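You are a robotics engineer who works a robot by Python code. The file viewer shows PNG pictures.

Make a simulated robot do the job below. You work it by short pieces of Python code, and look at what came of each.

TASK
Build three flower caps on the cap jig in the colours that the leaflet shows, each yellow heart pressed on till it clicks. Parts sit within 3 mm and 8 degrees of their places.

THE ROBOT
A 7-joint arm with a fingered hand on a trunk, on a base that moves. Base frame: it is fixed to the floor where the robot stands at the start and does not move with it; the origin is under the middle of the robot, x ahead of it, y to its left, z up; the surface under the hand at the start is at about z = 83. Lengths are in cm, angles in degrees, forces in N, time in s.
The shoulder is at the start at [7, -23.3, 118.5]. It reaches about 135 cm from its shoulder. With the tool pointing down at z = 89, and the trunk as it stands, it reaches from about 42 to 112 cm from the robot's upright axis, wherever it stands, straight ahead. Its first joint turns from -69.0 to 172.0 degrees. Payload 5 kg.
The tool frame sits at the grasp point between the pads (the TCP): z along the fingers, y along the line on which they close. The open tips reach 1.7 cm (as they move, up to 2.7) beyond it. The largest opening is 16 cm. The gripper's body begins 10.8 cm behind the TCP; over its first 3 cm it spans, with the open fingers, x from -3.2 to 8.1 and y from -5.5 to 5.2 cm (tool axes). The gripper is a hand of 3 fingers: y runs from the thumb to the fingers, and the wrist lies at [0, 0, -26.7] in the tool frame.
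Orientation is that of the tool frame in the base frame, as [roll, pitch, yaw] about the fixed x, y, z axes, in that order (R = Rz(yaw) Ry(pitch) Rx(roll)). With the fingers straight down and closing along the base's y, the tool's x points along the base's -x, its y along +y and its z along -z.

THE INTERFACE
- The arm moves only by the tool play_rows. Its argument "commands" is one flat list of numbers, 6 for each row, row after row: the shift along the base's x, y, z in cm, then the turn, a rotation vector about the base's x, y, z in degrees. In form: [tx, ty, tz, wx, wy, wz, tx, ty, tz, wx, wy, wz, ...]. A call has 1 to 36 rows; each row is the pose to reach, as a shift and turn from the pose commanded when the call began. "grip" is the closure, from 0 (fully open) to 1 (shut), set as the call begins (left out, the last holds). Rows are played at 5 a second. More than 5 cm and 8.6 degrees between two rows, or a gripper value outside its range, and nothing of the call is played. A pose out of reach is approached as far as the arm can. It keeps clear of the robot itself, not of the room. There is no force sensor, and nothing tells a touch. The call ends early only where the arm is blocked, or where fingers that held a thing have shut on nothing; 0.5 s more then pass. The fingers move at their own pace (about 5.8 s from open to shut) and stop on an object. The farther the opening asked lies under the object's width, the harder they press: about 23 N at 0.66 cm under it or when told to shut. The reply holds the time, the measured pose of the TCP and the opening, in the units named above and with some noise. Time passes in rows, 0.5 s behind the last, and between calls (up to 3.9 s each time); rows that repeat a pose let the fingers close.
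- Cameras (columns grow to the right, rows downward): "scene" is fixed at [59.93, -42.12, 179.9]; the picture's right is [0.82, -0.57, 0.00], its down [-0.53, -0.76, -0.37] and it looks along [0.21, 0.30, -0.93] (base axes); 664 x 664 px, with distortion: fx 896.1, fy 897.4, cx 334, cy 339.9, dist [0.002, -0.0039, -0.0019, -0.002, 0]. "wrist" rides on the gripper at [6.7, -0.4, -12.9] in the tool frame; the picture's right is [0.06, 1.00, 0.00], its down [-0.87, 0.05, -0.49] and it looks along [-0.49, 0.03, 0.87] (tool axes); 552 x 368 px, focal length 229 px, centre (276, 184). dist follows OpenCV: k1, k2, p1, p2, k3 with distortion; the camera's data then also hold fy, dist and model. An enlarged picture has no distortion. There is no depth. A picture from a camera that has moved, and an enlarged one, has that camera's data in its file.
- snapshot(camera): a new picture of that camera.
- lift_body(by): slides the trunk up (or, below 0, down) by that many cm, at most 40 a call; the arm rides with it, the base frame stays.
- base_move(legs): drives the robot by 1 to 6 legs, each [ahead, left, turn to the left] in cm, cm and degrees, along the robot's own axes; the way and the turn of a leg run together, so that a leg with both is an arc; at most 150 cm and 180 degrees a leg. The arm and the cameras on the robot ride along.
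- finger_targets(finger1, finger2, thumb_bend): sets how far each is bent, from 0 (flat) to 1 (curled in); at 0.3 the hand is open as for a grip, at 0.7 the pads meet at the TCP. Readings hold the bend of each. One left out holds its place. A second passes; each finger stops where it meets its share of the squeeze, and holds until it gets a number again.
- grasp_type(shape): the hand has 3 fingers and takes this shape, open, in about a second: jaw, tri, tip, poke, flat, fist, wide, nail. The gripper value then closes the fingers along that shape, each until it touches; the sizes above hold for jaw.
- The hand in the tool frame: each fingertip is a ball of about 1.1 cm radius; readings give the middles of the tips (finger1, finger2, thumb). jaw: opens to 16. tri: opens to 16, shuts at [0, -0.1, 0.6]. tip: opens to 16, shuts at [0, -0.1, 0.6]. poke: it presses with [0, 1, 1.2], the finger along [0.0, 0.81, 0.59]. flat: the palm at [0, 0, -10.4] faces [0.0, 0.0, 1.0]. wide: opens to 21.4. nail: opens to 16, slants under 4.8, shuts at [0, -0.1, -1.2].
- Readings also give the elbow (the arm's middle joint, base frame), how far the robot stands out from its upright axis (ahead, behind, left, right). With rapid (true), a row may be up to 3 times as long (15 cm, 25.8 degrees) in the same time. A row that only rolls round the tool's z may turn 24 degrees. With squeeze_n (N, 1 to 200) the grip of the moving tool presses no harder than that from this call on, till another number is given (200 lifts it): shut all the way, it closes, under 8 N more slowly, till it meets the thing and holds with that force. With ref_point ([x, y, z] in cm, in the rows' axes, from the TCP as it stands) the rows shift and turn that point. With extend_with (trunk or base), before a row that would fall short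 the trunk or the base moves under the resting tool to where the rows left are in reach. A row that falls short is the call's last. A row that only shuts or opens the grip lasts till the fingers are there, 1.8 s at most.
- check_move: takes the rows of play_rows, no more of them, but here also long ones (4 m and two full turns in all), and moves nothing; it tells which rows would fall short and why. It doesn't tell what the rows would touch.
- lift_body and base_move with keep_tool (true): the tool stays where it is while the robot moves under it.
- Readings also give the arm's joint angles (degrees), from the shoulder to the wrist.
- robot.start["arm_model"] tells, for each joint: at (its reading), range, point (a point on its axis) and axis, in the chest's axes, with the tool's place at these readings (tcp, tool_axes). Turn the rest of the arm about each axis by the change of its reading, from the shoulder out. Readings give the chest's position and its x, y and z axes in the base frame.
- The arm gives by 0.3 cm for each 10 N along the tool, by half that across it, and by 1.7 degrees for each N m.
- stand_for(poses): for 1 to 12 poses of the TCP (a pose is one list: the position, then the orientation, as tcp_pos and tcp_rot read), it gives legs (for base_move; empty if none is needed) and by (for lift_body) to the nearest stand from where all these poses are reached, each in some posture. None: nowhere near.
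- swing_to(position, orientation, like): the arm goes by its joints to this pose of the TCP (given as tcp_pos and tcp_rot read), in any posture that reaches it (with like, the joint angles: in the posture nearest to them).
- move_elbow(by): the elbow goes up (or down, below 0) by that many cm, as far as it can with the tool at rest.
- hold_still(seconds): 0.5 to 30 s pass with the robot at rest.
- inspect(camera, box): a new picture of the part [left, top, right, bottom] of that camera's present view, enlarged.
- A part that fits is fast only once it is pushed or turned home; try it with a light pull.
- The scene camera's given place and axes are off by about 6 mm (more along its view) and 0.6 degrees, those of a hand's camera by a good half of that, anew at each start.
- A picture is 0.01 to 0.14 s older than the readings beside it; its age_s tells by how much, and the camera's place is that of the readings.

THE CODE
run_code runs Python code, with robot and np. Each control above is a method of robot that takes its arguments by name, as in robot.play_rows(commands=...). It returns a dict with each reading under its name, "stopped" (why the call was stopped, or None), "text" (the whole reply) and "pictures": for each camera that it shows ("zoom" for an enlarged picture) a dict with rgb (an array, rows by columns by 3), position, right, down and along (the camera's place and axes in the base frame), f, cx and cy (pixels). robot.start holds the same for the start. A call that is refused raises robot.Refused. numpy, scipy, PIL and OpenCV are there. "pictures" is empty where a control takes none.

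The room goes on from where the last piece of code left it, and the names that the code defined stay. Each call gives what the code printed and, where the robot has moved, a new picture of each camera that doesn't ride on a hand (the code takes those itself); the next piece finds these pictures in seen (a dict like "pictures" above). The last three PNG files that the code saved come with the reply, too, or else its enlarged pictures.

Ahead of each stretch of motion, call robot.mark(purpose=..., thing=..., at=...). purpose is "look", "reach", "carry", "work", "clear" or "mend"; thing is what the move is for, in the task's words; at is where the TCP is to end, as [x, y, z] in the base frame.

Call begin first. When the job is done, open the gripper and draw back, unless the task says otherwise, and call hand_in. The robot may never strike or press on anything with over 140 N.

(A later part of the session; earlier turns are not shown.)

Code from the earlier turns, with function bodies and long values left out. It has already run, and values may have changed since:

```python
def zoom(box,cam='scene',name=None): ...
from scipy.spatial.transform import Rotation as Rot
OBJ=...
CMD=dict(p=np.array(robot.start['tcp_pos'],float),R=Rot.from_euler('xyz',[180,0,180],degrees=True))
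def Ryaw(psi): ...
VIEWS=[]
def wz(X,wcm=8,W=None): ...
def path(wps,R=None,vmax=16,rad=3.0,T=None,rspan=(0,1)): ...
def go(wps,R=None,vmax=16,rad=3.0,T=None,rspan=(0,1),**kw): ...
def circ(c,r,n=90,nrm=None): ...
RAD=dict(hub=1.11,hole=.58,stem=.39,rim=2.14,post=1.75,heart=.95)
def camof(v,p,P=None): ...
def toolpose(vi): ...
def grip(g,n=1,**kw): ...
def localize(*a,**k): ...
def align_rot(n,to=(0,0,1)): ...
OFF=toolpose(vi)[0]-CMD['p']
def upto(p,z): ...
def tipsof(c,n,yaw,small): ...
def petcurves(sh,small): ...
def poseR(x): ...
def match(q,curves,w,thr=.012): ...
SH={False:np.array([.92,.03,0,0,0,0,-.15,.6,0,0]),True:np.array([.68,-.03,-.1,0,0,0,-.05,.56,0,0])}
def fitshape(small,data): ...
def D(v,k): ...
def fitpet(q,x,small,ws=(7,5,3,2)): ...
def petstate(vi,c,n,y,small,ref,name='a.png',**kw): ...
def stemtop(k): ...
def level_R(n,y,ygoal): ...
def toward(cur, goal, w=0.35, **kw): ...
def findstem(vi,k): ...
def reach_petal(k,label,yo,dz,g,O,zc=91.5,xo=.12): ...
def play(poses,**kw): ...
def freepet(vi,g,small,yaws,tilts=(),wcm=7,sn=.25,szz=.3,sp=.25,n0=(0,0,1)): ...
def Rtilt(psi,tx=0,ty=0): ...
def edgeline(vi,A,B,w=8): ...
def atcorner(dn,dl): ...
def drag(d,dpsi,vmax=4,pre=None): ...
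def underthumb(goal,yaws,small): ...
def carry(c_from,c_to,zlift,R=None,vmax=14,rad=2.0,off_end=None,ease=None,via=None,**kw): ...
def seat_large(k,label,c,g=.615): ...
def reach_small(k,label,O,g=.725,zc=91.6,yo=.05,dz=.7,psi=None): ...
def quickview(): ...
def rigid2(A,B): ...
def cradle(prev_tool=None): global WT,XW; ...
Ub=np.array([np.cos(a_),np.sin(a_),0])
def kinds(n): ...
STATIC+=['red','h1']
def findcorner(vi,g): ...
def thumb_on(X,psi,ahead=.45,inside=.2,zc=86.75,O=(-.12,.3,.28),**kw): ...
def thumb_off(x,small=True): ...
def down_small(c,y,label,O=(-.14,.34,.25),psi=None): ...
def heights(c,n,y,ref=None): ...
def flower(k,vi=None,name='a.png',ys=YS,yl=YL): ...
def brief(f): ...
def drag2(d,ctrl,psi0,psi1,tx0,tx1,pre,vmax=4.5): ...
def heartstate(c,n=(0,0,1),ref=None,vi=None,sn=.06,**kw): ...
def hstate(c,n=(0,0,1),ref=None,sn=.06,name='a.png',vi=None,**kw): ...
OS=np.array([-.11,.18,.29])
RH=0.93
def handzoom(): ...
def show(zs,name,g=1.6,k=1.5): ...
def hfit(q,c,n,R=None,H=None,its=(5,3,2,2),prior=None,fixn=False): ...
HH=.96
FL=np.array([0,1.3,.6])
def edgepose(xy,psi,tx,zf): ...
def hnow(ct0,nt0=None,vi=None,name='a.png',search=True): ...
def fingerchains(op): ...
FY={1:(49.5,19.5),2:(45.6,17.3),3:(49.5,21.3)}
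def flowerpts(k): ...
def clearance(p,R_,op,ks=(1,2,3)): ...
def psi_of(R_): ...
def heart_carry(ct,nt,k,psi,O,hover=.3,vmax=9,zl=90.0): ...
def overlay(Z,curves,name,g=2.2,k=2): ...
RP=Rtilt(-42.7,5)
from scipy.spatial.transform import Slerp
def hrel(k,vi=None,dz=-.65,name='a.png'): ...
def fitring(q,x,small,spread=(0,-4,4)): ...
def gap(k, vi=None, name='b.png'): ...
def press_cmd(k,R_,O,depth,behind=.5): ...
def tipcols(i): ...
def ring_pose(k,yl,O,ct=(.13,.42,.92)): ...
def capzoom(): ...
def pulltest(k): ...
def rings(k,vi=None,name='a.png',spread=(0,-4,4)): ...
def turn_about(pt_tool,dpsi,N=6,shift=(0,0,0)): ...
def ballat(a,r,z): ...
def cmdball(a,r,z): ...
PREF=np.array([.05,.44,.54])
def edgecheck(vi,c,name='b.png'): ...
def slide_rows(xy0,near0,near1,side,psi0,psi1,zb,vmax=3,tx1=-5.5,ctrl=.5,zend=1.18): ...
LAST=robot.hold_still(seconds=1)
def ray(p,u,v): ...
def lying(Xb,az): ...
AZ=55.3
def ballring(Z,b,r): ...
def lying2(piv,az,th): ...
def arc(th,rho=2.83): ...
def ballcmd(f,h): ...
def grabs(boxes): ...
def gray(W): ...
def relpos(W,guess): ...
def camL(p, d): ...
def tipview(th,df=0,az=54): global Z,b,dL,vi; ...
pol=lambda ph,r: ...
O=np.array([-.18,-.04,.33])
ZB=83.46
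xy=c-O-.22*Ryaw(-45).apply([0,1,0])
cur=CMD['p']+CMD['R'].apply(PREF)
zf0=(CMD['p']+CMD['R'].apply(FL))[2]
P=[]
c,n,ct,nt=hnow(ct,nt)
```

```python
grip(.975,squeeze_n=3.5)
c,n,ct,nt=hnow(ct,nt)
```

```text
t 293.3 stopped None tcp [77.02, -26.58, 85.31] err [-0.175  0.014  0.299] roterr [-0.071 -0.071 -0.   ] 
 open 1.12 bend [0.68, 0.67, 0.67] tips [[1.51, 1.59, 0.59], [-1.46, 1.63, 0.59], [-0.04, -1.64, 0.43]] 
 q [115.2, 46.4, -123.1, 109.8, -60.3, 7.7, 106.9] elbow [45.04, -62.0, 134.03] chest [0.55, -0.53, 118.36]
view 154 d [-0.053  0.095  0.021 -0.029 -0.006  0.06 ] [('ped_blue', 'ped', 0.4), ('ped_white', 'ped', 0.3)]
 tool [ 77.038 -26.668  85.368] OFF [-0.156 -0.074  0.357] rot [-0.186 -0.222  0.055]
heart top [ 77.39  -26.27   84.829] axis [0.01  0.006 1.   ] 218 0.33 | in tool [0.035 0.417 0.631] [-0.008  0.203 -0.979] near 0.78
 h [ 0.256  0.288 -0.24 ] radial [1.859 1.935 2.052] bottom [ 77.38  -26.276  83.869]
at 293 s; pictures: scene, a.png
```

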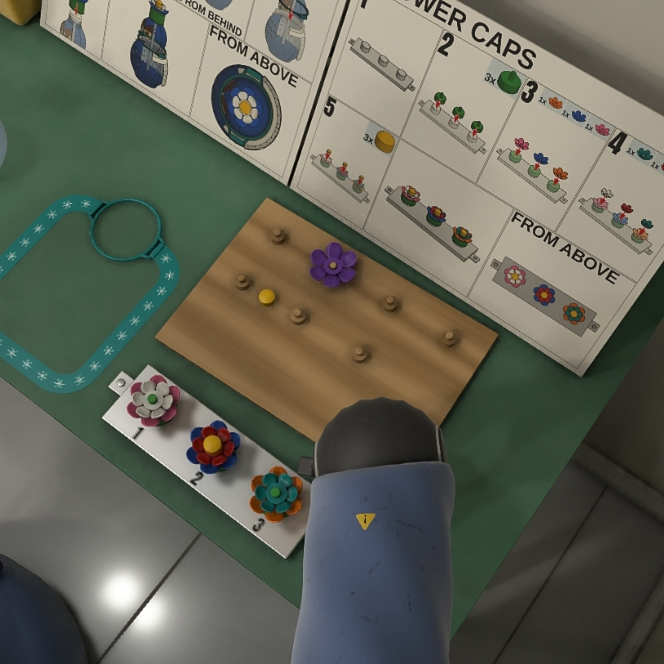

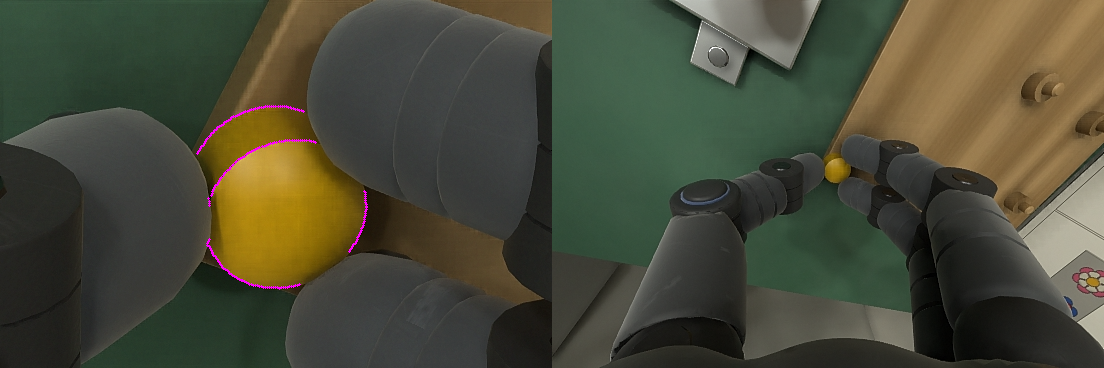

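```python
robot.mark(purpose='carry',thing='yellow heart',at=list(map(float,stemtop(3)+[0,0,1.5])))
play([(CMD['p']+[0,0,z]+.15*z*Ub,CMD['R']) for z in (.06,.16,.28,.38,.45,.5)])
c,n,ct,nt=hnow(ct,nt)
```

```text
t 295.0 stopped None tcp [76.97, -26.59, 85.81] err [-0.294 -0.024  0.299] roterr [-0.141 -0.    -0.   ] 
 open 1.03 bend [0.68, 0.68, 0.68] tips [[1.54, 1.45, 0.58], [-1.53, 1.53, 0.69], [0.04, -1.54, 0.38]] 
 q [115.4, 46.4, -122.9, 109.8, -60.7, 8.1, 107.0] elbow [45.11, -61.81, 134.06] chest [0.57, -0.54, 118.36]
view 155 d [-0.124  0.164  0.113 -0.025  0.008  0.107] [('ped_pink', 'ped', 0.3), ('ped_blue', 'ped', 0.3), ('ped_white', 'ped', 0.3)]
 tool [ 77.057 -26.649  85.749] OFF [-0.207 -0.083  0.238] rot [-0.229 -0.183  0.011]
heart top [ 77.406 -26.264  85.198] axis [0.008 0.037 0.999] 179 0.25 | in tool [0.029 0.404 0.639] [ 0.015  0.222 -0.975] near 0.79
 h [ 0.292  0.264 -0.247] radial [1.781 1.88  1.938] bottom [ 77.398 -26.299  84.239]
at 295 s; pictures: scene, a.png
```

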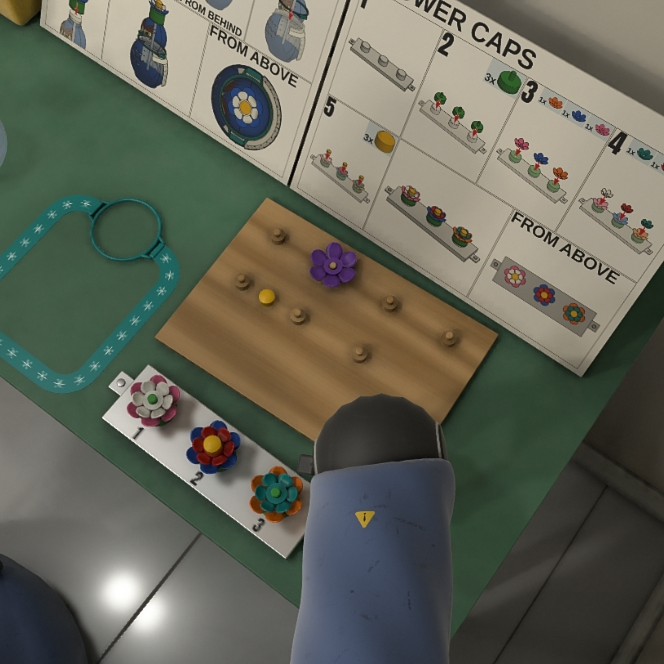

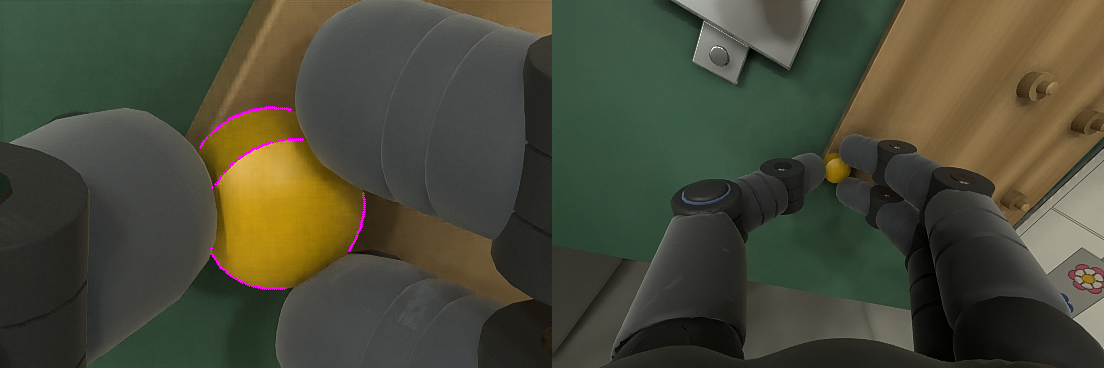

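```python
def heart_carry(ct,nt,k,psi,O,hover=.3,vmax=9,zl=90.0,lean=3):
    bt=ct-HH*nt
    tp,tR=toolpose(len(VIEWS)-1)
    Rn=align_rot(tR.apply(nt))*CMD['R'];Rn=Rot.from_euler('z',psi-psi_of(Rn),degrees=True)*Rn*Rot.from_euler('x',lean,degrees=True)
    end=stemtop(k)+[0,0,hover]-Rn.apply(bt)-O
    top=end[2]+zl-stemtop(k)[2]-hover
    P=path([upto(CMD['p'],top),upto(end,top),end+[0,0,.2]],Rn,vmax=vmax,rad=2.0,rspan=(.1,.9))
    return P+[(end+[0,0,.07],Rn),(end,Rn)]
O3=np.array([-.2,.03,.3])
P=heart_carry(ct,nt,3,-37.4,O3,hover=.25,vmax=8,zl=89.8)
print('tx',-np.degrees(np.arcsin(P[-1][1].apply([0,1,0])[2])))
cl=np.array([clearance(p+O3,R_,.9) for p,R_ in P]);print(len(P),cl.min(1))
assert cl.min()>.25
play(P)
if 'capJ3' in STATIC: STATIC.remove('capJ3')
c,n,ct,nt=hnow(ct,nt);print('bottom-stem',c-HH*n-stemtop(3))
vi=len(VIEWS)-1
def hubview(k,vi,off=(0,0),name='b.png'):
    Z=camof(vi,zoom([230,115,322,176],'wrist'));hub=OBJ['capJ%d'%k]+np.r_[off,.98]
    pet=Rot.from_euler('z',FY[k][1],degrees=True).apply(np.concatenate(petcurves(SH[True],True)))+hub
    overlay(Z,[(circ(hub,RAD['hub'],60),(255,0,255)),(circ(np.r_[stemtop(k)[:2],hub[2]],.5,30),(255,255,255)),(pet,(255,0,255))],name);return Z
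Z=hubview(3,vi)
```

```text
tx -9.831231279747087
19 [7.31 7.34 7.33 7.3  7.41 7.31 6.32 5.   3.78 2.84 2.16 1.68 1.39 1.26 1.18 0.79 0.63 0.51 0.45]
t 298.8 stopped None tcp [65.79, -21.44, 90.22] err [-0.427  0.041  0.34 ] roterr [-0.044  0.329  0.04 ] 
 open 1.03 bend [0.68, 0.68, 0.68] tips [[1.54, 1.45, 0.58], [-1.53, 1.53, 0.69], [0.04, -1.54, 0.38]] 
 q [119.9, 47.8, -119.8, 123.8, -64.0, 10.2, 111.8] elbow [42.67, -62.81, 136.96] chest [0.43, -0.46, 118.35]
view 156 d [-0.005  0.1    0.007 -0.214 -0.119 -0.071] [('purple', 'hub', 0.3), ('ped_teal', 'ped', 0.5), ('h1', 'heart', 0.3)]
 tool [ 65.976 -21.497  90.234] OFF [-0.241 -0.016  0.353] rot [-0.254  0.252 -0.012]
numpy/_core/fromnumeric.py:3860: RuntimeWarning: Mean of empty slice.
  return _methods._mean(a, axis=axis, dtype=dtype,
numpy/_core/_methods.py:144: RuntimeWarning: invalid value encountered in scalar divide
  ret = ret.dtype.type(ret / rcount)
heart top [ 66.239 -21.071  89.687] axis [0.042 0.042 0.998] 166 0.16 | in tool [0.036 0.402 0.622] [ 0.013  0.222 -0.975] near -7.67
 h [ 0.274  0.252 -0.264] radial [1.779 1.889 1.932] bottom [ 66.199 -21.111  88.729]
bottom-stem [-0.058 -0.052  0.317]
at 299 s; pictures: scene, a.png, b.png
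```

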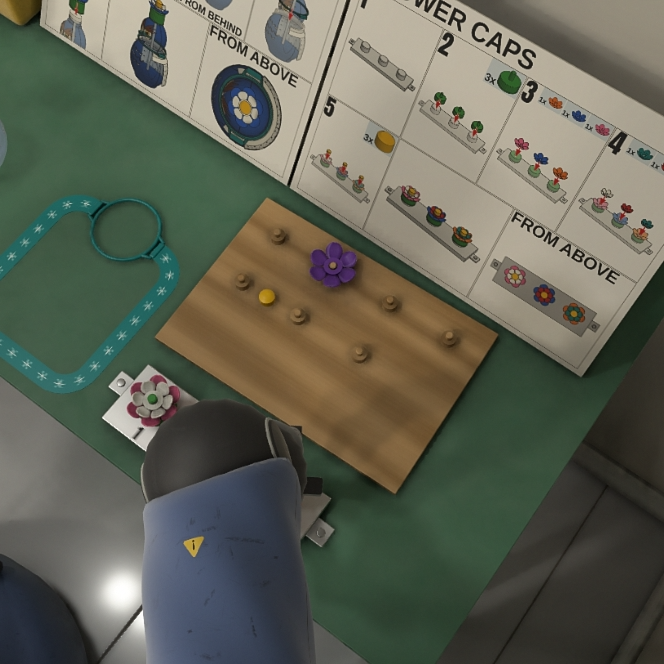

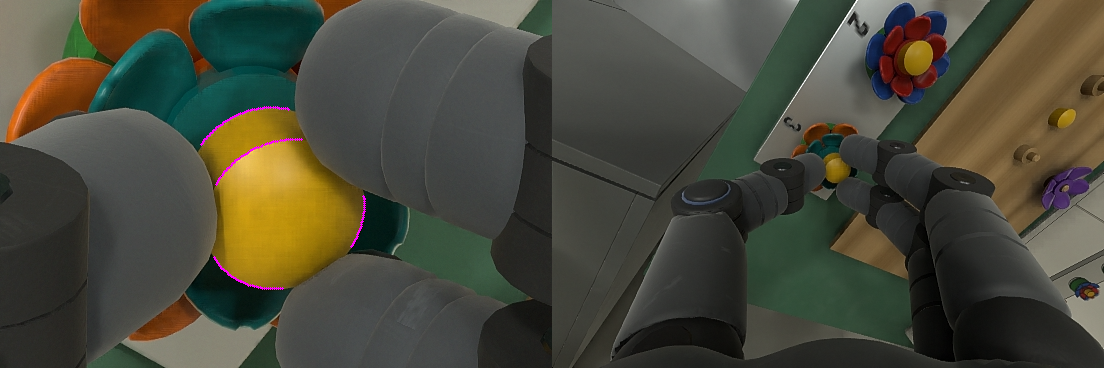

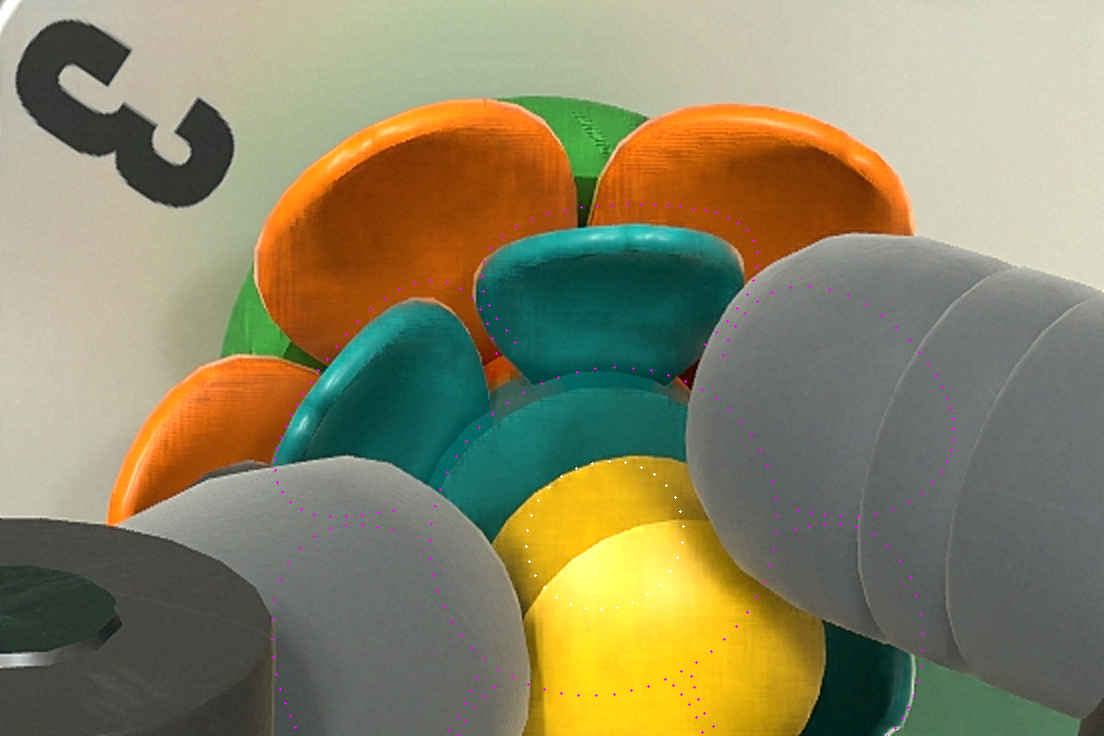

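```python
HJ2=np.r_[OBJ['capJ2'][:2],stemtop(2)[2]-.795+HH]
Z2=camof(vi,wz(HJ2-[0,0,.3],5));c2,n2,E,rms,sd=hfit(Z2,HJ2,[0,0,1],its=(12,9,7,5,3,2,2));print('flower 2 heart seen-known',c2-HJ2,n2,len(E),rms,sd)
hub=OBJ['capJ3']+[0,0,.98];Z7=camof(vi,wz(hub,7));sh=c2-HJ2
xs,Es=fitring(Z7,np.r_[hub+sh,0,0,FY[3][1]],True);xl,El=fitring(Z7,np.r_[hub+sh-[0,0,.6],0,0,FY[3][0]],False)
print('small',xs[:3]-hub,xs[3:],len(Es),'large',xl[:3]-hub,xl[3:],len(El))
print('in view 142: small [0.069 -0.021 -0.06] large [0.08 -0.075 -0.7]')
cb=OBJ['capJ3']+sh
overlay(Z,[(circ(cb-[0,0,z_],RAD['rim'],120),(255,0,255)) for z_ in (0,1.66)]+[(circ(hub+sh+[.04,0,0],RAD['hub'],60),(255,255,255))],'b.png')
```

```text
flower 2 heart seen-known [0.003 0.046 0.004] [0.002 0.007 1.   ] 314 0.1888164053287187 [0.002 0.003 0.006 0.001 0.001]
small [ 0.064 -0.099 -0.026] [ 0.011 -0.002 23.014] 53 large [ 0.048 -0.161 -0.577] [-0.001  0.018 52.741] 67
in view 142: small [0.069 -0.021 -0.06] large [0.08 -0.075 -0.7]
at 299 s; pictures: b.png
```

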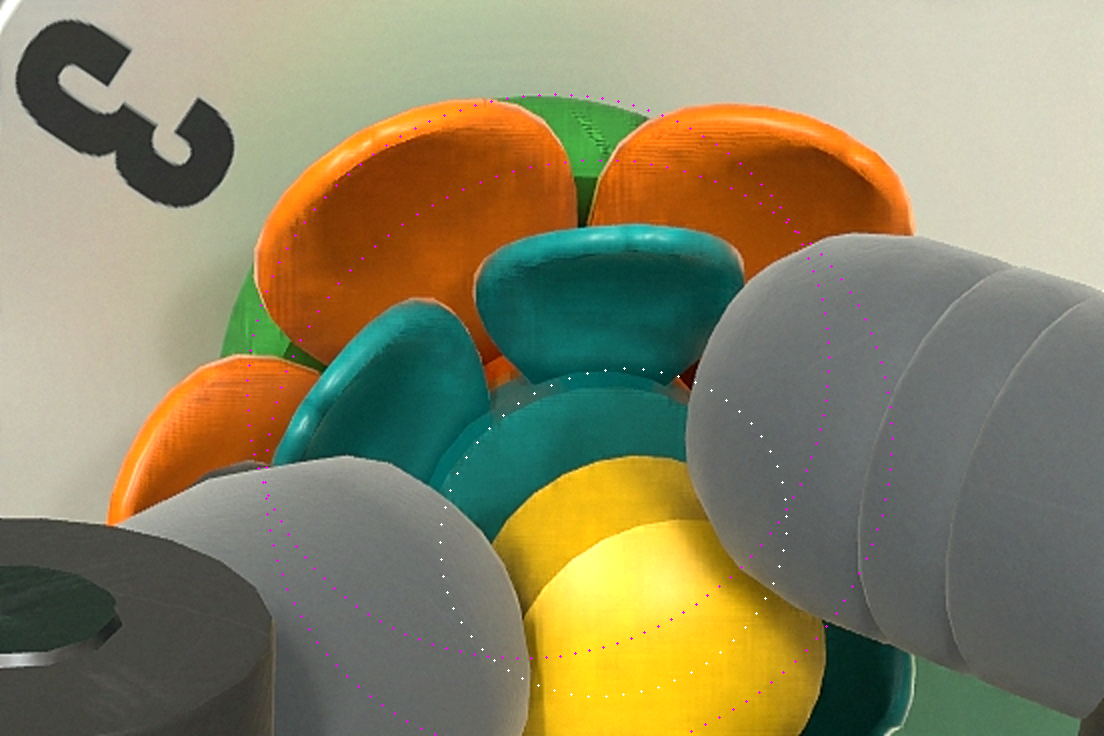

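```python
RINGOFF={3:(np.array([.044,-.011]),np.array([.038,-.058]))}
def stem_seen(k,vi):
    hub=OBJ['capJ%d'%k]+[0,0,.98];Z7=camof(vi,wz(hub,7));d=hub-np.array(Z7['position']);d/=d[2]
    xs,Es=fitring(Z7,np.r_[hub,0,0,FY[k][1]],True);xl,El=fitring(Z7,np.r_[hub-[0,0,.6],0,0,FY[k][0]],False)
    a=(xs[:3]-hub);a=(a-d*a[2])[:2]-RINGOFF[k][0];b_=(xl[:3]-hub+[0,0,.6]);b_=(b_-d*b_[2])[:2]-RINGOFF[k][1]
    print('stem shift by small',a,xs[2]-hub[2],xs[3:],len(Es),'by large',b_,xl[2]-hub[2],xl[3:],len(El));return (a+b_)/2
g=CMD['p']+np.array([.055,-.035,-.44])
go([g+[0,0,.26],g],T=1.0)
c,n,ct,nt=hnow(ct,nt,search=False);vi=len(VIEWS)-1;s_=stem_seen(3,vi);print('bottom-stem',c-HH*n-stemtop(3)-np.r_[s_,0])
Z=hubview(3,vi,s_+RINGOFF[3][0])
```

```text
t 300.4 stopped None tcp [66.0, -21.54, 89.77] err [-0.272 -0.024  0.33 ] roterr [-0.205 -0.05   0.037] 
 open 1.05 bend [0.68, 0.68, 0.67] tips [[1.54, 1.45, 0.58], [-1.53, 1.53, 0.69], [0.04, -1.54, 0.38]] 
 q [119.5, 47.6, -119.8, 123.8, -63.9, 9.4, 111.8] elbow [42.85, -62.53, 136.78] chest [0.43, -0.46, 118.35]
view 157 d [-0.055  0.07  -0.12  -0.195 -0.077 -0.089] [('purple', 'hub', 0.3), ('ped_teal', 'ped', 0.4), ('h1', 'heart', 0.3)]
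 tool [ 66.117 -21.486  89.81 ] OFF [-0.155  0.031  0.37 ] rot [-0.459 -0.107  0.005]
heart top [ 66.405 -21.039  89.271] axis [0.079 0.059 0.995] 162 0.18 | in tool [0.033 0.433 0.62 ] [-0.013  0.258 -0.966] near -7.55
 h [ 0.262  0.323 -0.345] radial [1.766 1.857 1.951] bottom [ 66.329 -21.096  88.316]
stem shift by small [ 0.025 -0.119] 0.13859614265069808 [-0.084 -0.106 21.64 ] 52 by large [ 0.052 -0.069] -0.61712032514518 [-0.004  0.03  52.194] 67
bottom-stem [ 0.034  0.057 -0.096]
at 301 s; pictures: scene, a.png, b.png
```

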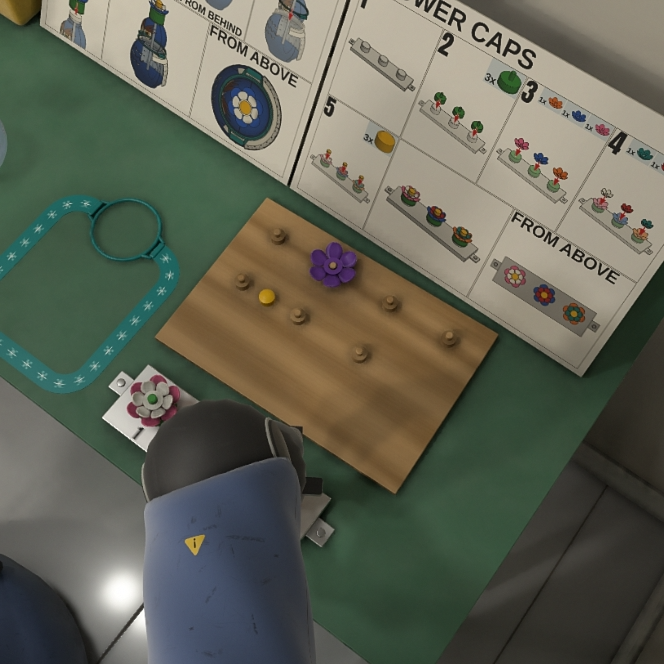

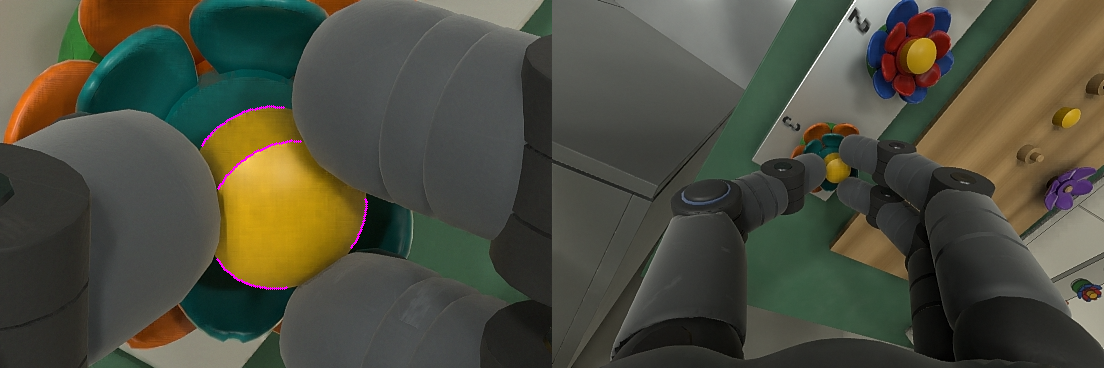

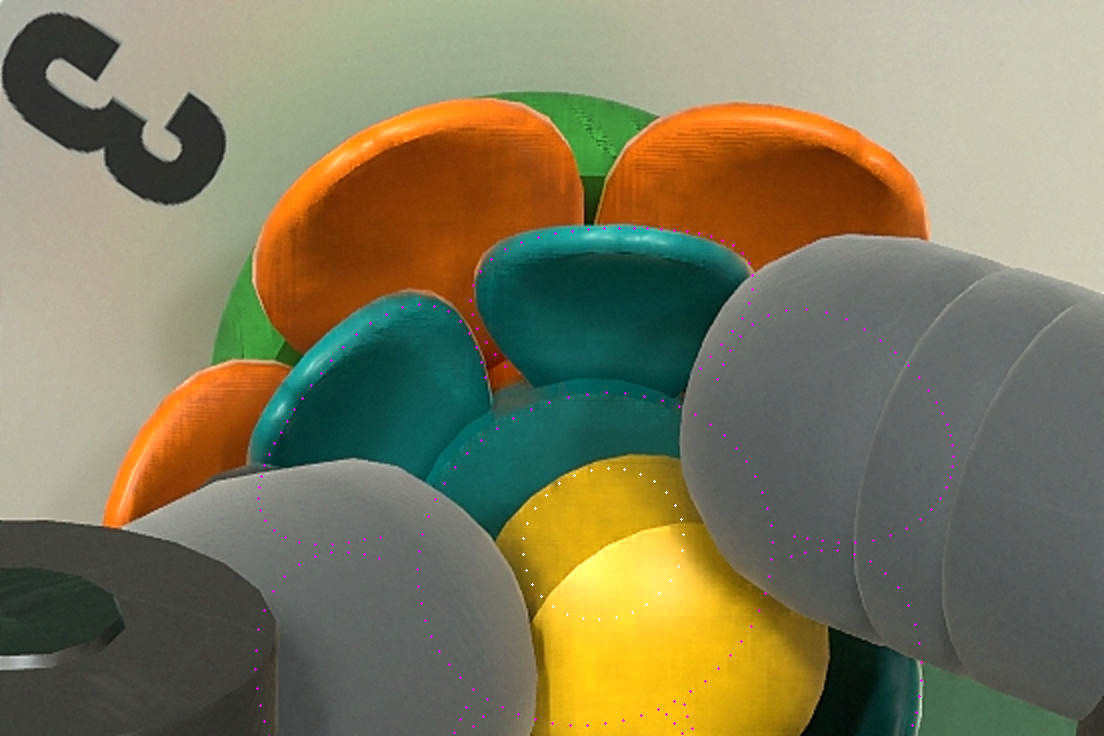

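```python
OBJ['capJ3'][:2]+=[.03,-.09]
robot.mark(purpose='clear',thing='yellow heart',at=list(map(float,CMD['p']+OFF)))
grip(.895)
vi=localize();tp,tR=toolpose(vi)
c_,n_,ct_,nt_=hnow(tR.inv().apply(stemtop(3)+[0,0,HH-.4]-tp),vi=vi);print('bottom-stem',c_-HH*n_-stemtop(3))
```

```text
t 301.6 stopped None tcp [65.98, -21.53, 89.8] err [-0.292 -0.014  0.36 ] roterr [-0.205 -0.05   0.037] 
 open 1.71 bend [0.67, 0.66, 0.66] tips [[1.54, 1.68, 0.49], [-1.46, 1.82, 0.72], [-0.04, -1.61, 0.36]] 
 q [119.5, 47.6, -119.8, 123.8, -63.9, 9.4, 111.8] elbow [42.83, -62.51, 136.72] chest [0.42, -0.46, 118.35]
view 158 d [ 0.001  0.099 -0.165 -0.098 -0.184 -0.062] [('purple', 'hub', 0.4), ('ped_teal', 'ped', 0.5), ('h1', 'heart', 0.4)]
 tool [ 66.124 -21.469  89.887] OFF [-0.147  0.048  0.447] rot [-0.47   0.028 -0.055]
heart top [ 66.342 -21.147  88.718] axis [0.005 0.004 1.   ] 256 0.17 | in tool [0.002 0.191 1.217] [ 0.014  0.17  -0.985] near -7.56
 h [0.883 0.863 0.45 ] radial [2.015 2.132 1.906] bottom [ 66.338 -21.151  87.758]
bottom-stem [ 0.051 -0.001 -0.654]
at 302 s; pictures: scene, a.png
```

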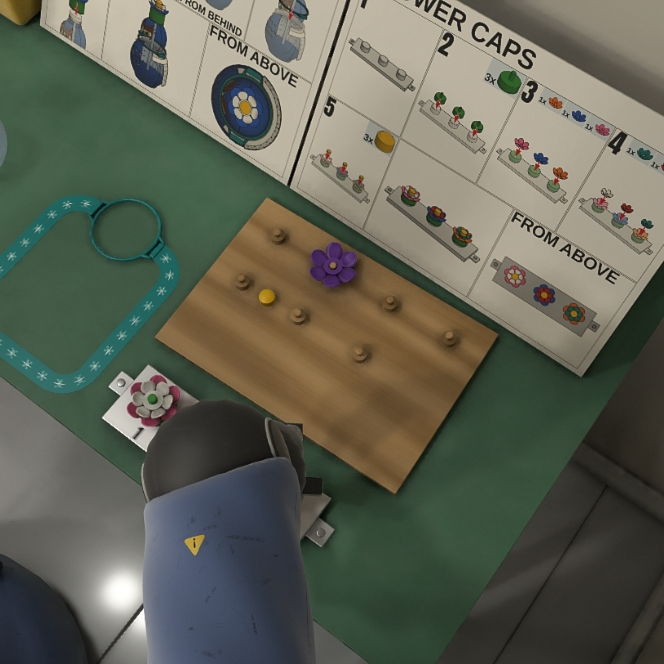

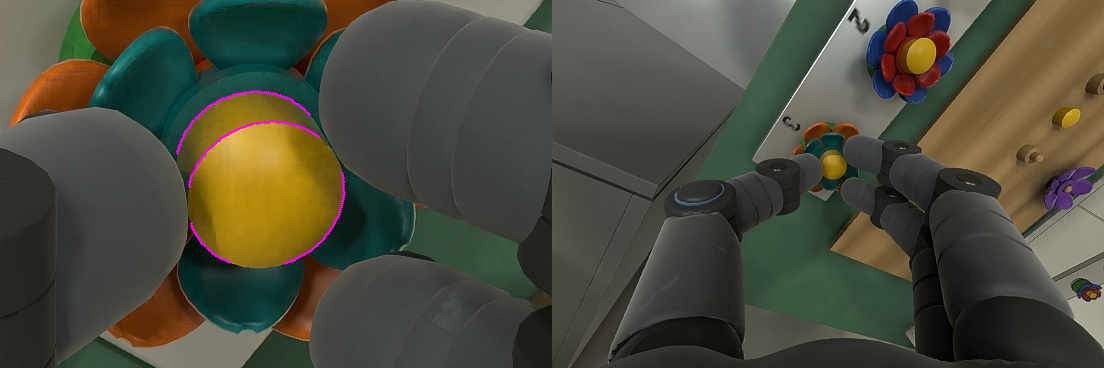

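```python
OBJ['hJ2']=HJ2+[-.02,0,.07];STATIC.append('hJ2')
def lift_for_press(k,psi):
    global RP
    yd=Ryaw(psi).apply([0,1,0]);p0=CMD['p'].copy();RP=Rtilt(psi,5);sl=Slerp([0,1],Rot.concatenate([CMD['R'],RP]))
    robot.mark(purpose='reach',thing='yellow heart',at=list(map(float,stemtop(k)+2.5*yd+[0,0,2.2])))
    play([(p0+yd*a+[0,0,z],sl(t)) for a,z,t in ((.05,.1,0),(.1,.3,0),(.15,.6,.1),(.27,.9,.35),(.45,1.12,.65),(.6,1.25,.88),(.7,1.3,1))])
lift_for_press(3,-37.4)
vi=gap(3);c,n,xs,xl=hrel(3,vi)
```

```text
t 303.9 stopped None tcp [66.42, -20.8, 90.87] err [-0.277  0.16   0.13 ] roterr [-0.098  0.201  0.1  ] 
 open 1.63 bend [0.66, 0.66, 0.66] tips [[1.55, 1.96, 0.58], [-1.52, 1.95, 0.62], [0.04, -1.99, 0.57]] 
 q [121.0, 36.0, -121.6, 117.3, -73.0, 18.3, 113.4] elbow [48.6, -53.6, 141.42] chest [0.38, -0.34, 118.41]
view 159 d [-0.09  -0.002 -0.018 -0.031 -0.034  0.103] [('ped_teal', 'ped', 0.3), ('hJ2', 'heart', 0.2)]
 tool [ 66.476 -20.912  90.879] OFF [-0.221  0.048  0.138] rot [-0.143  0.006  0.044]
edges at r [0.712 0.768 0.816 0.892 0.952 1.12  1.152 1.244 1.304 1.344] [0.6 0.6 0.7 7.9 0.6 0.6 5.  2.  1.3 0.9] tan view 0.359
heart bottom-stem [ 0.004 -0.038 -0.74 ] axis [ 0.002 -0.002  1.   ] 249 0.32
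small [-0.024  0.062 -0.004] [ 0.002 -0.016 23.507] 77  large [ 0.03  -0.04  -0.711] [-0.011 -0.004 53.388] 72  heart bottom - hub [ 0.028 -0.1    0.021]
at 304 s; pictures: scene, b.png, a.png
```

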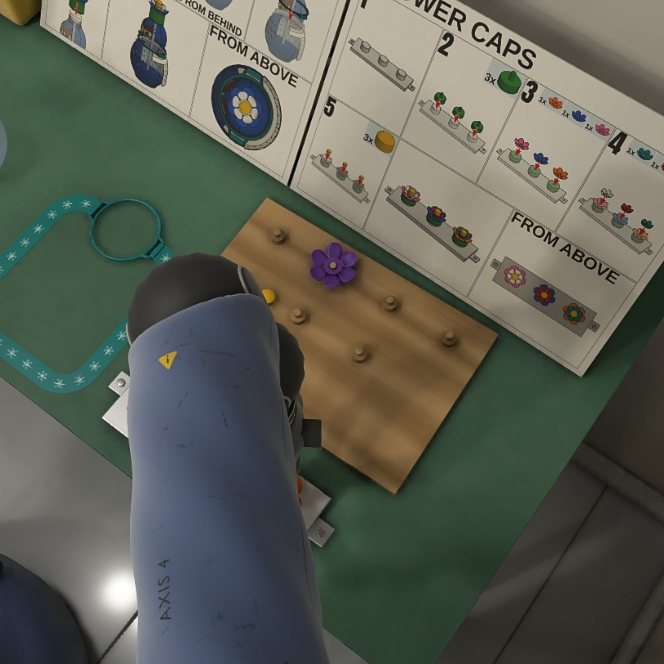

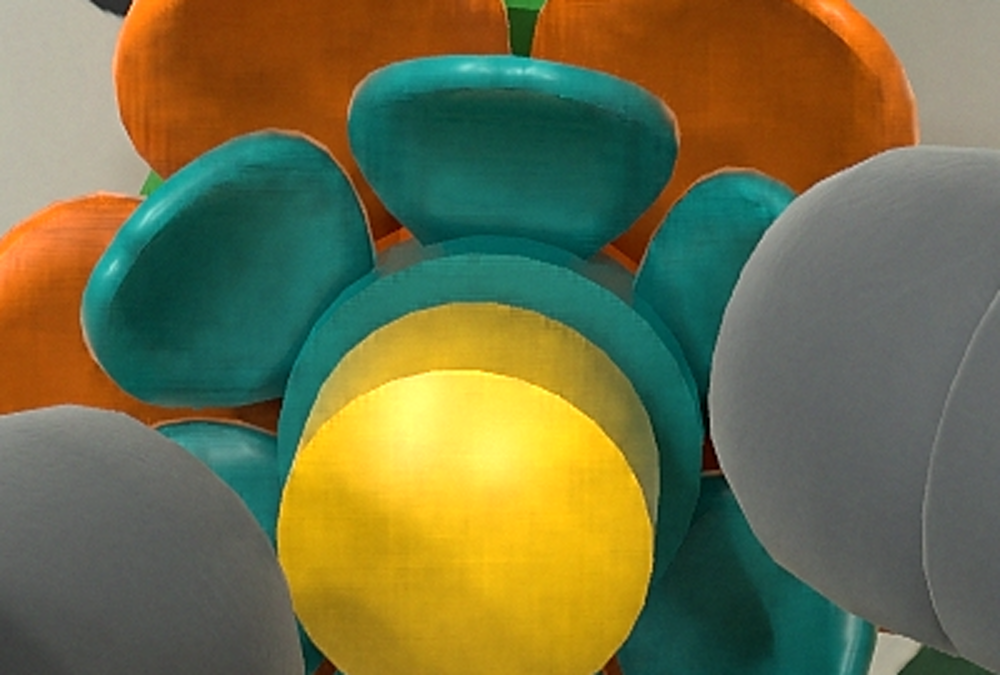

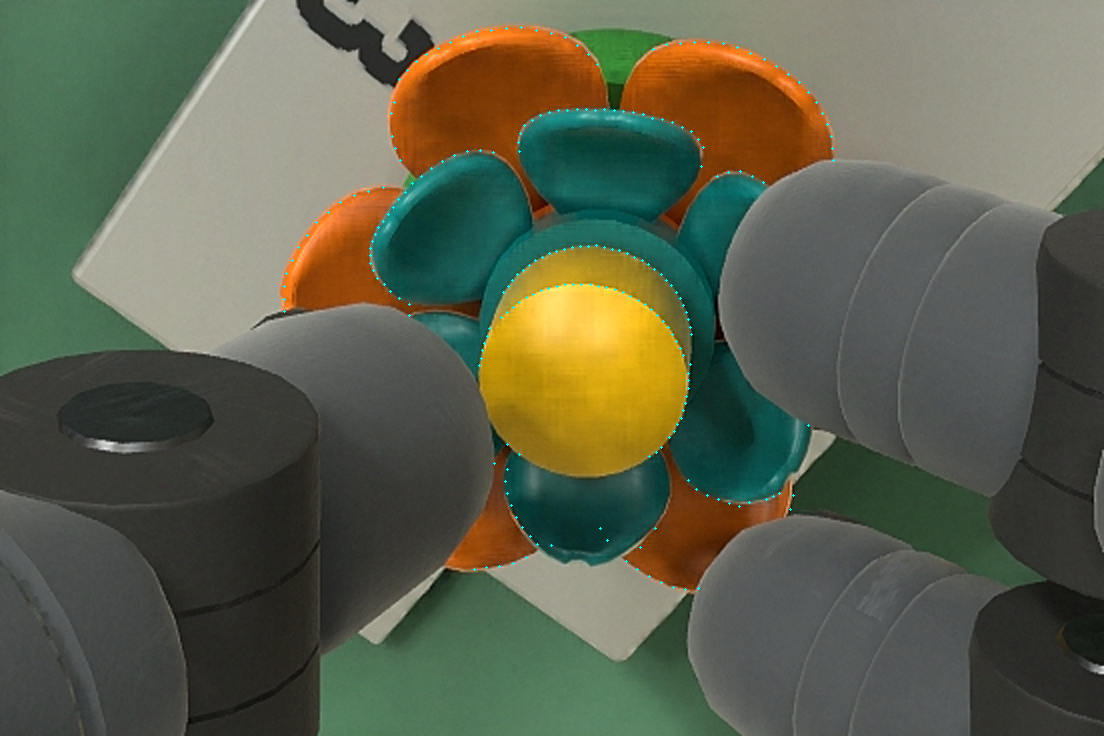

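```python
OBJ['capJ3'][:2]=c[:2];z3_before=c[2]
def hz(k,vi):
    c0=stemtop(k)+[0,0,-.79+HH];Zk=wz(c0-[0,0,.3],5)
    if Zk is None: return None
    r=hfit(camof(vi,Zk),c0,[0,0,1],its=(12,9,7,5,3,2,2));return r[0],r[1],len(r[2]),round(r[3],2)
print('flower 2',hz(2,vi),'flower 3',c)
O=np.array([-.2,.05,.22])
g0=press_cmd(3,RP,O,0)-[0,0,.04];print(g0-CMD['p'])
robot.mark(purpose='work',thing='yellow heart',at=list(map(float,g0+O-[0,0,.15])))
P=path([g0+[0,0,.58],g0+[0,0,.15]],RP,vmax=4,rad=.4)+[(g0-[0,0,z],RP) for z in (.05,.3,.55,.75,.9)]
play(P)
vi=gap(3)
```

```text
flower 2 (array([ 63.528, -13.128,  88.482]), array([0.001, 0.   , 1.   ]), 307, np.float64(0.22)) flower 3 [ 66.293 -21.189  88.632]
[ 1.364  1.772 -0.609]
t 306.2 stopped None tcp [67.85, -19.17, 90.27] err [-0.21   0.018  1.039] roterr [-0.837  0.386  0.198] 
 open 1.9 bend [0.66, 0.66, 0.65] tips [[1.55, 1.96, 0.58], [-1.52, 1.95, 0.62], [0.0, -2.02, 0.36]] 
 q [119.8, 33.2, -121.8, 114.6, -72.6, 18.6, 113.3] elbow [50.03, -51.51, 140.99] chest [0.39, -0.35, 118.49]
view 160 d [-0.064  0.004  0.088 -0.058  0.002  0.051] [('ped_teal', 'ped', 0.3), ('hJ2', 'heart', 0.3)]
 tool [ 67.913 -19.225  90.256] OFF [-0.148 -0.036  1.025] rot [-0.855  0.251  0.101]
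edges at r [0.716 0.752 0.788 0.86  0.936 1.148 1.248 1.348 1.42 ] [0.4 0.5 0.5 0.7 6.  3.  1.  1.1 0.7] tan view 0.414
at 306 s; pictures: scene, b.png
```

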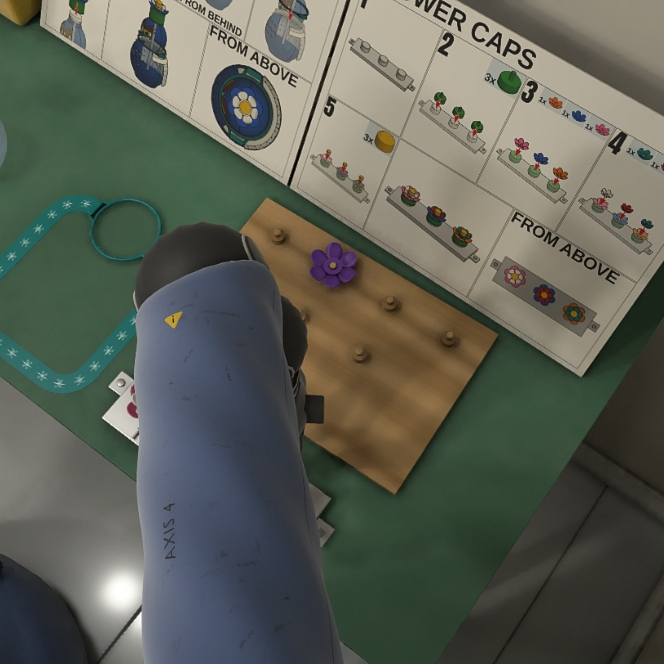

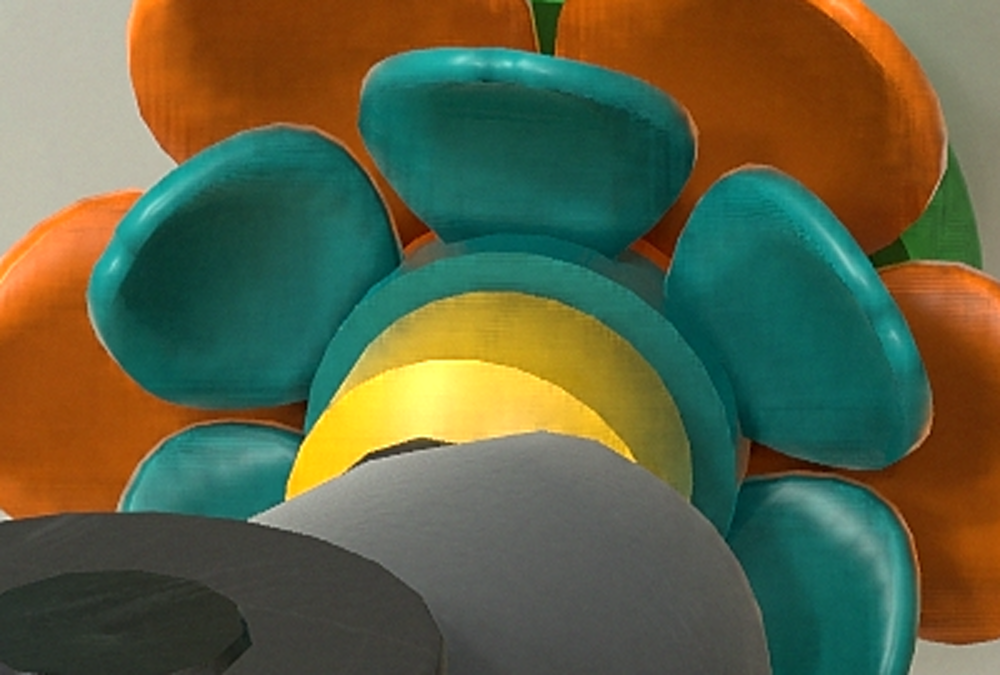

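```python
robot.mark(purpose='clear',thing='yellow heart',at=list(map(float,g0+O+[0,0,.7])))
play([(g0+[0,0,z],RP) for z in (-.6,-.2,.25,.6)])
FY[3]=(53.4,23.5);O=np.array([-.2,.04,.25])
g,Rr=ring_pose(3,53.4,O,ct=(.08,.33,.88))
robot.mark(purpose='reach',thing='orange large petals',at=list(map(float,g+O)))
go([g+[0,0,2.95]],Rr,T=1.4,grip=.62)
vi=localize();c,n,xs,xl=hrel(3,vi);print('flower 2',hz(2,vi),'flower 3',c,'before',z3_before)
```

```text
t 307.5 stopped None tcp [67.83, -19.23, 90.98] err [-0.23  -0.042  0.249] roterr [-0.14  -0.019  0.1  ] 
 open 1.72 bend [0.66, 0.66, 0.66] tips [[1.55, 1.96, 0.58], [-1.52, 1.95, 0.62], [0.0, -2.09, 0.52]] 
 q [120.4, 33.9, -121.1, 115.3, -72.8, 18.8, 113.5] elbow [49.76, -52.12, 141.48] chest [0.48, -0.35, 118.47]
t 309.2 stopped None tcp [66.11, -21.31, 90.94] err [-0.25   0.232  0.186] roterr [-0.06 -0.08 -0.2 ] 
 open 6.02 bend [0.55, 0.55, 0.55] tips [[1.43, 4.11, 0.59], [-1.47, 4.16, 0.57], [0.03, -4.16, 0.58]] 
 q [121.7, 40.1, -121.3, 120.2, -69.9, 15.3, 112.9] elbow [46.07, -56.93, 140.41] chest [0.52, -0.44, 118.24]
view 161 d [-0.009 -0.037  0.054 -0.006 -0.106  0.075] [('ped_teal', 'ped', 0.4), ('hJ2', 'heart', 0.2)]
 tool [ 66.228 -21.444  90.99 ] OFF [-0.132  0.097  0.235] rot [-0.008 -0.135 -0.145]
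heart bottom-stem [ 0.016 -0.03  -0.856] axis [ 0.002 -0.001  1.   ] 284 0.24
small [-0.006  0.04  -0.022] [ 0.007 -0.009 22.979] 139  large [ 0.055 -0.026 -0.652] [-0.013 -0.008 53.126] 131  heart bottom - hub [ 0.022 -0.07  -0.077]
flower 2 (array([ 63.535, -13.122,  88.496]), array([0.001, 0.001, 1.   ]), 320, np.float64(0.2)) flower 3 [ 66.31  -21.219  88.516] before 88.63156082928599
at 309 s; pictures: scene, a.png
```

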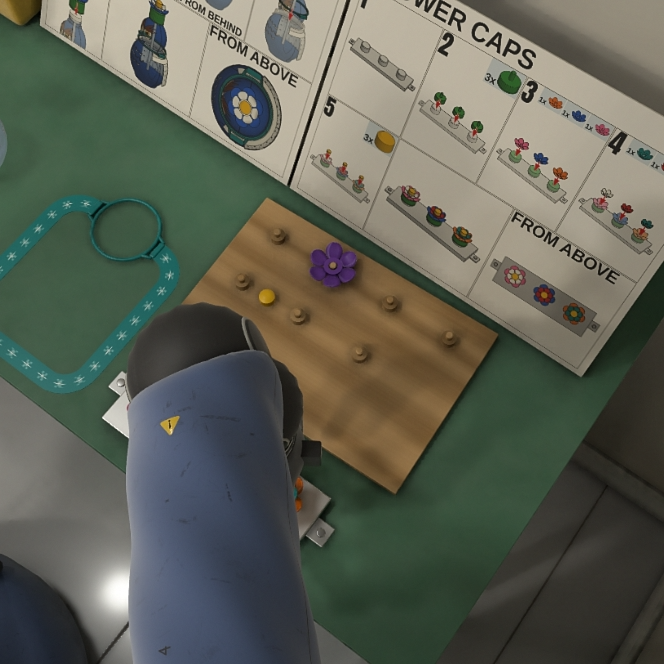

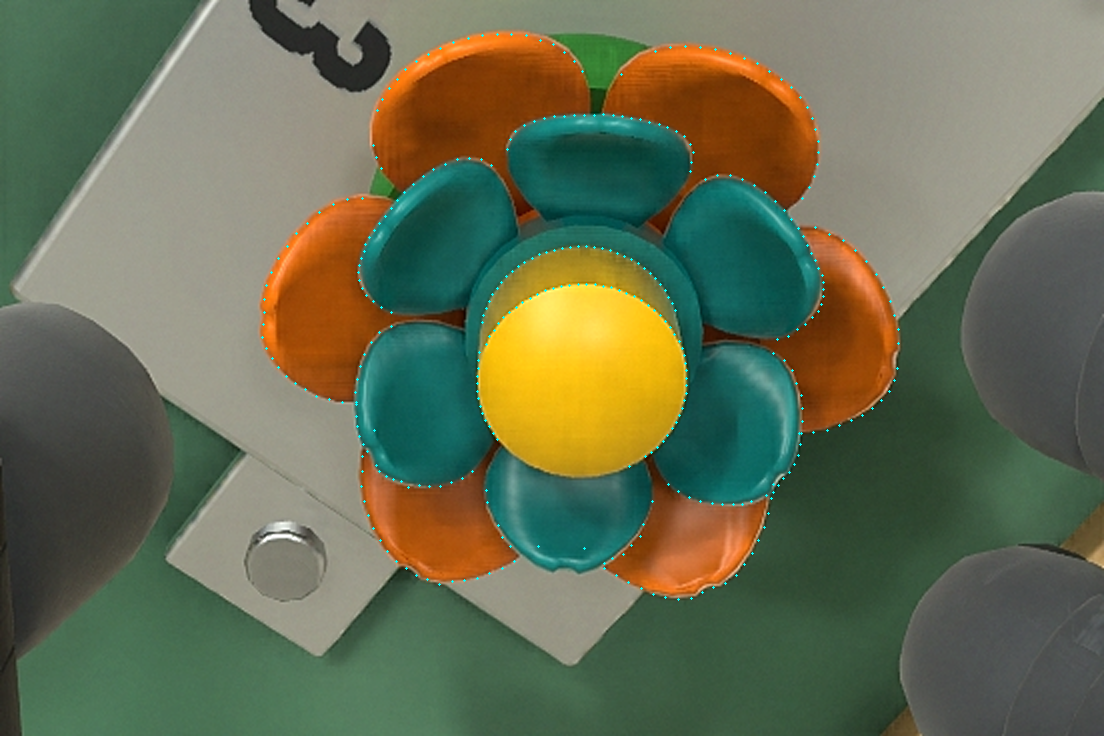

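```python
def ring_down(k,xl,OSs,ct=(.07,.32,.98)):
    global OS
    OS=np.array(OSs);tp,tR=toolpose(len(VIEWS)-1)
    g=toward(tp,xl[:3]-tR.apply(ct));print(g-CMD['p'],clearance(g+OS,CMD['R'],6.0))
    go([g],vmax=5);return rings(k)
OBJ['capJ3'][:2]=c[:2]
xs,xl=ring_down(3,xl,[-.18,.06,.23])
```

```text
[ 0.013 -0.044 -3.004] [0.34 0.12 0.23]
t 310.5 stopped None tcp [66.18, -21.39, 87.95] err [-0.193  0.196  0.2  ] roterr [-0.06 -0.08 -0.2 ] 
 open 6.02 bend [0.55, 0.55, 0.55] tips [[1.43, 4.11, 0.59], [-1.47, 4.16, 0.57], [0.03, -4.16, 0.58]] 
 q [119.0, 40.2, -121.8, 120.2, -68.9, 12.4, 112.9] elbow [47.3, -57.43, 138.52] chest [0.54, -0.45, 118.24]
view 162 d [-0.055  0.117  0.176 -0.059 -0.042  0.006] [('hJ2', 'heart', 0.2)]
 tool [ 66.162 -21.562  87.879] OFF [-0.21   0.024  0.129] rot [-0.117 -0.16  -0.129]
small [-0.003  0.07  -0.047] [ 0.002 -0.003 23.019] 135  large [ 0.05   0.016 -0.629] [-0.009  0.005 52.932] 128 large in tool [0.058 0.405 0.853] psi -36.728497524119994
at 311 s; pictures: scene, a.png
```

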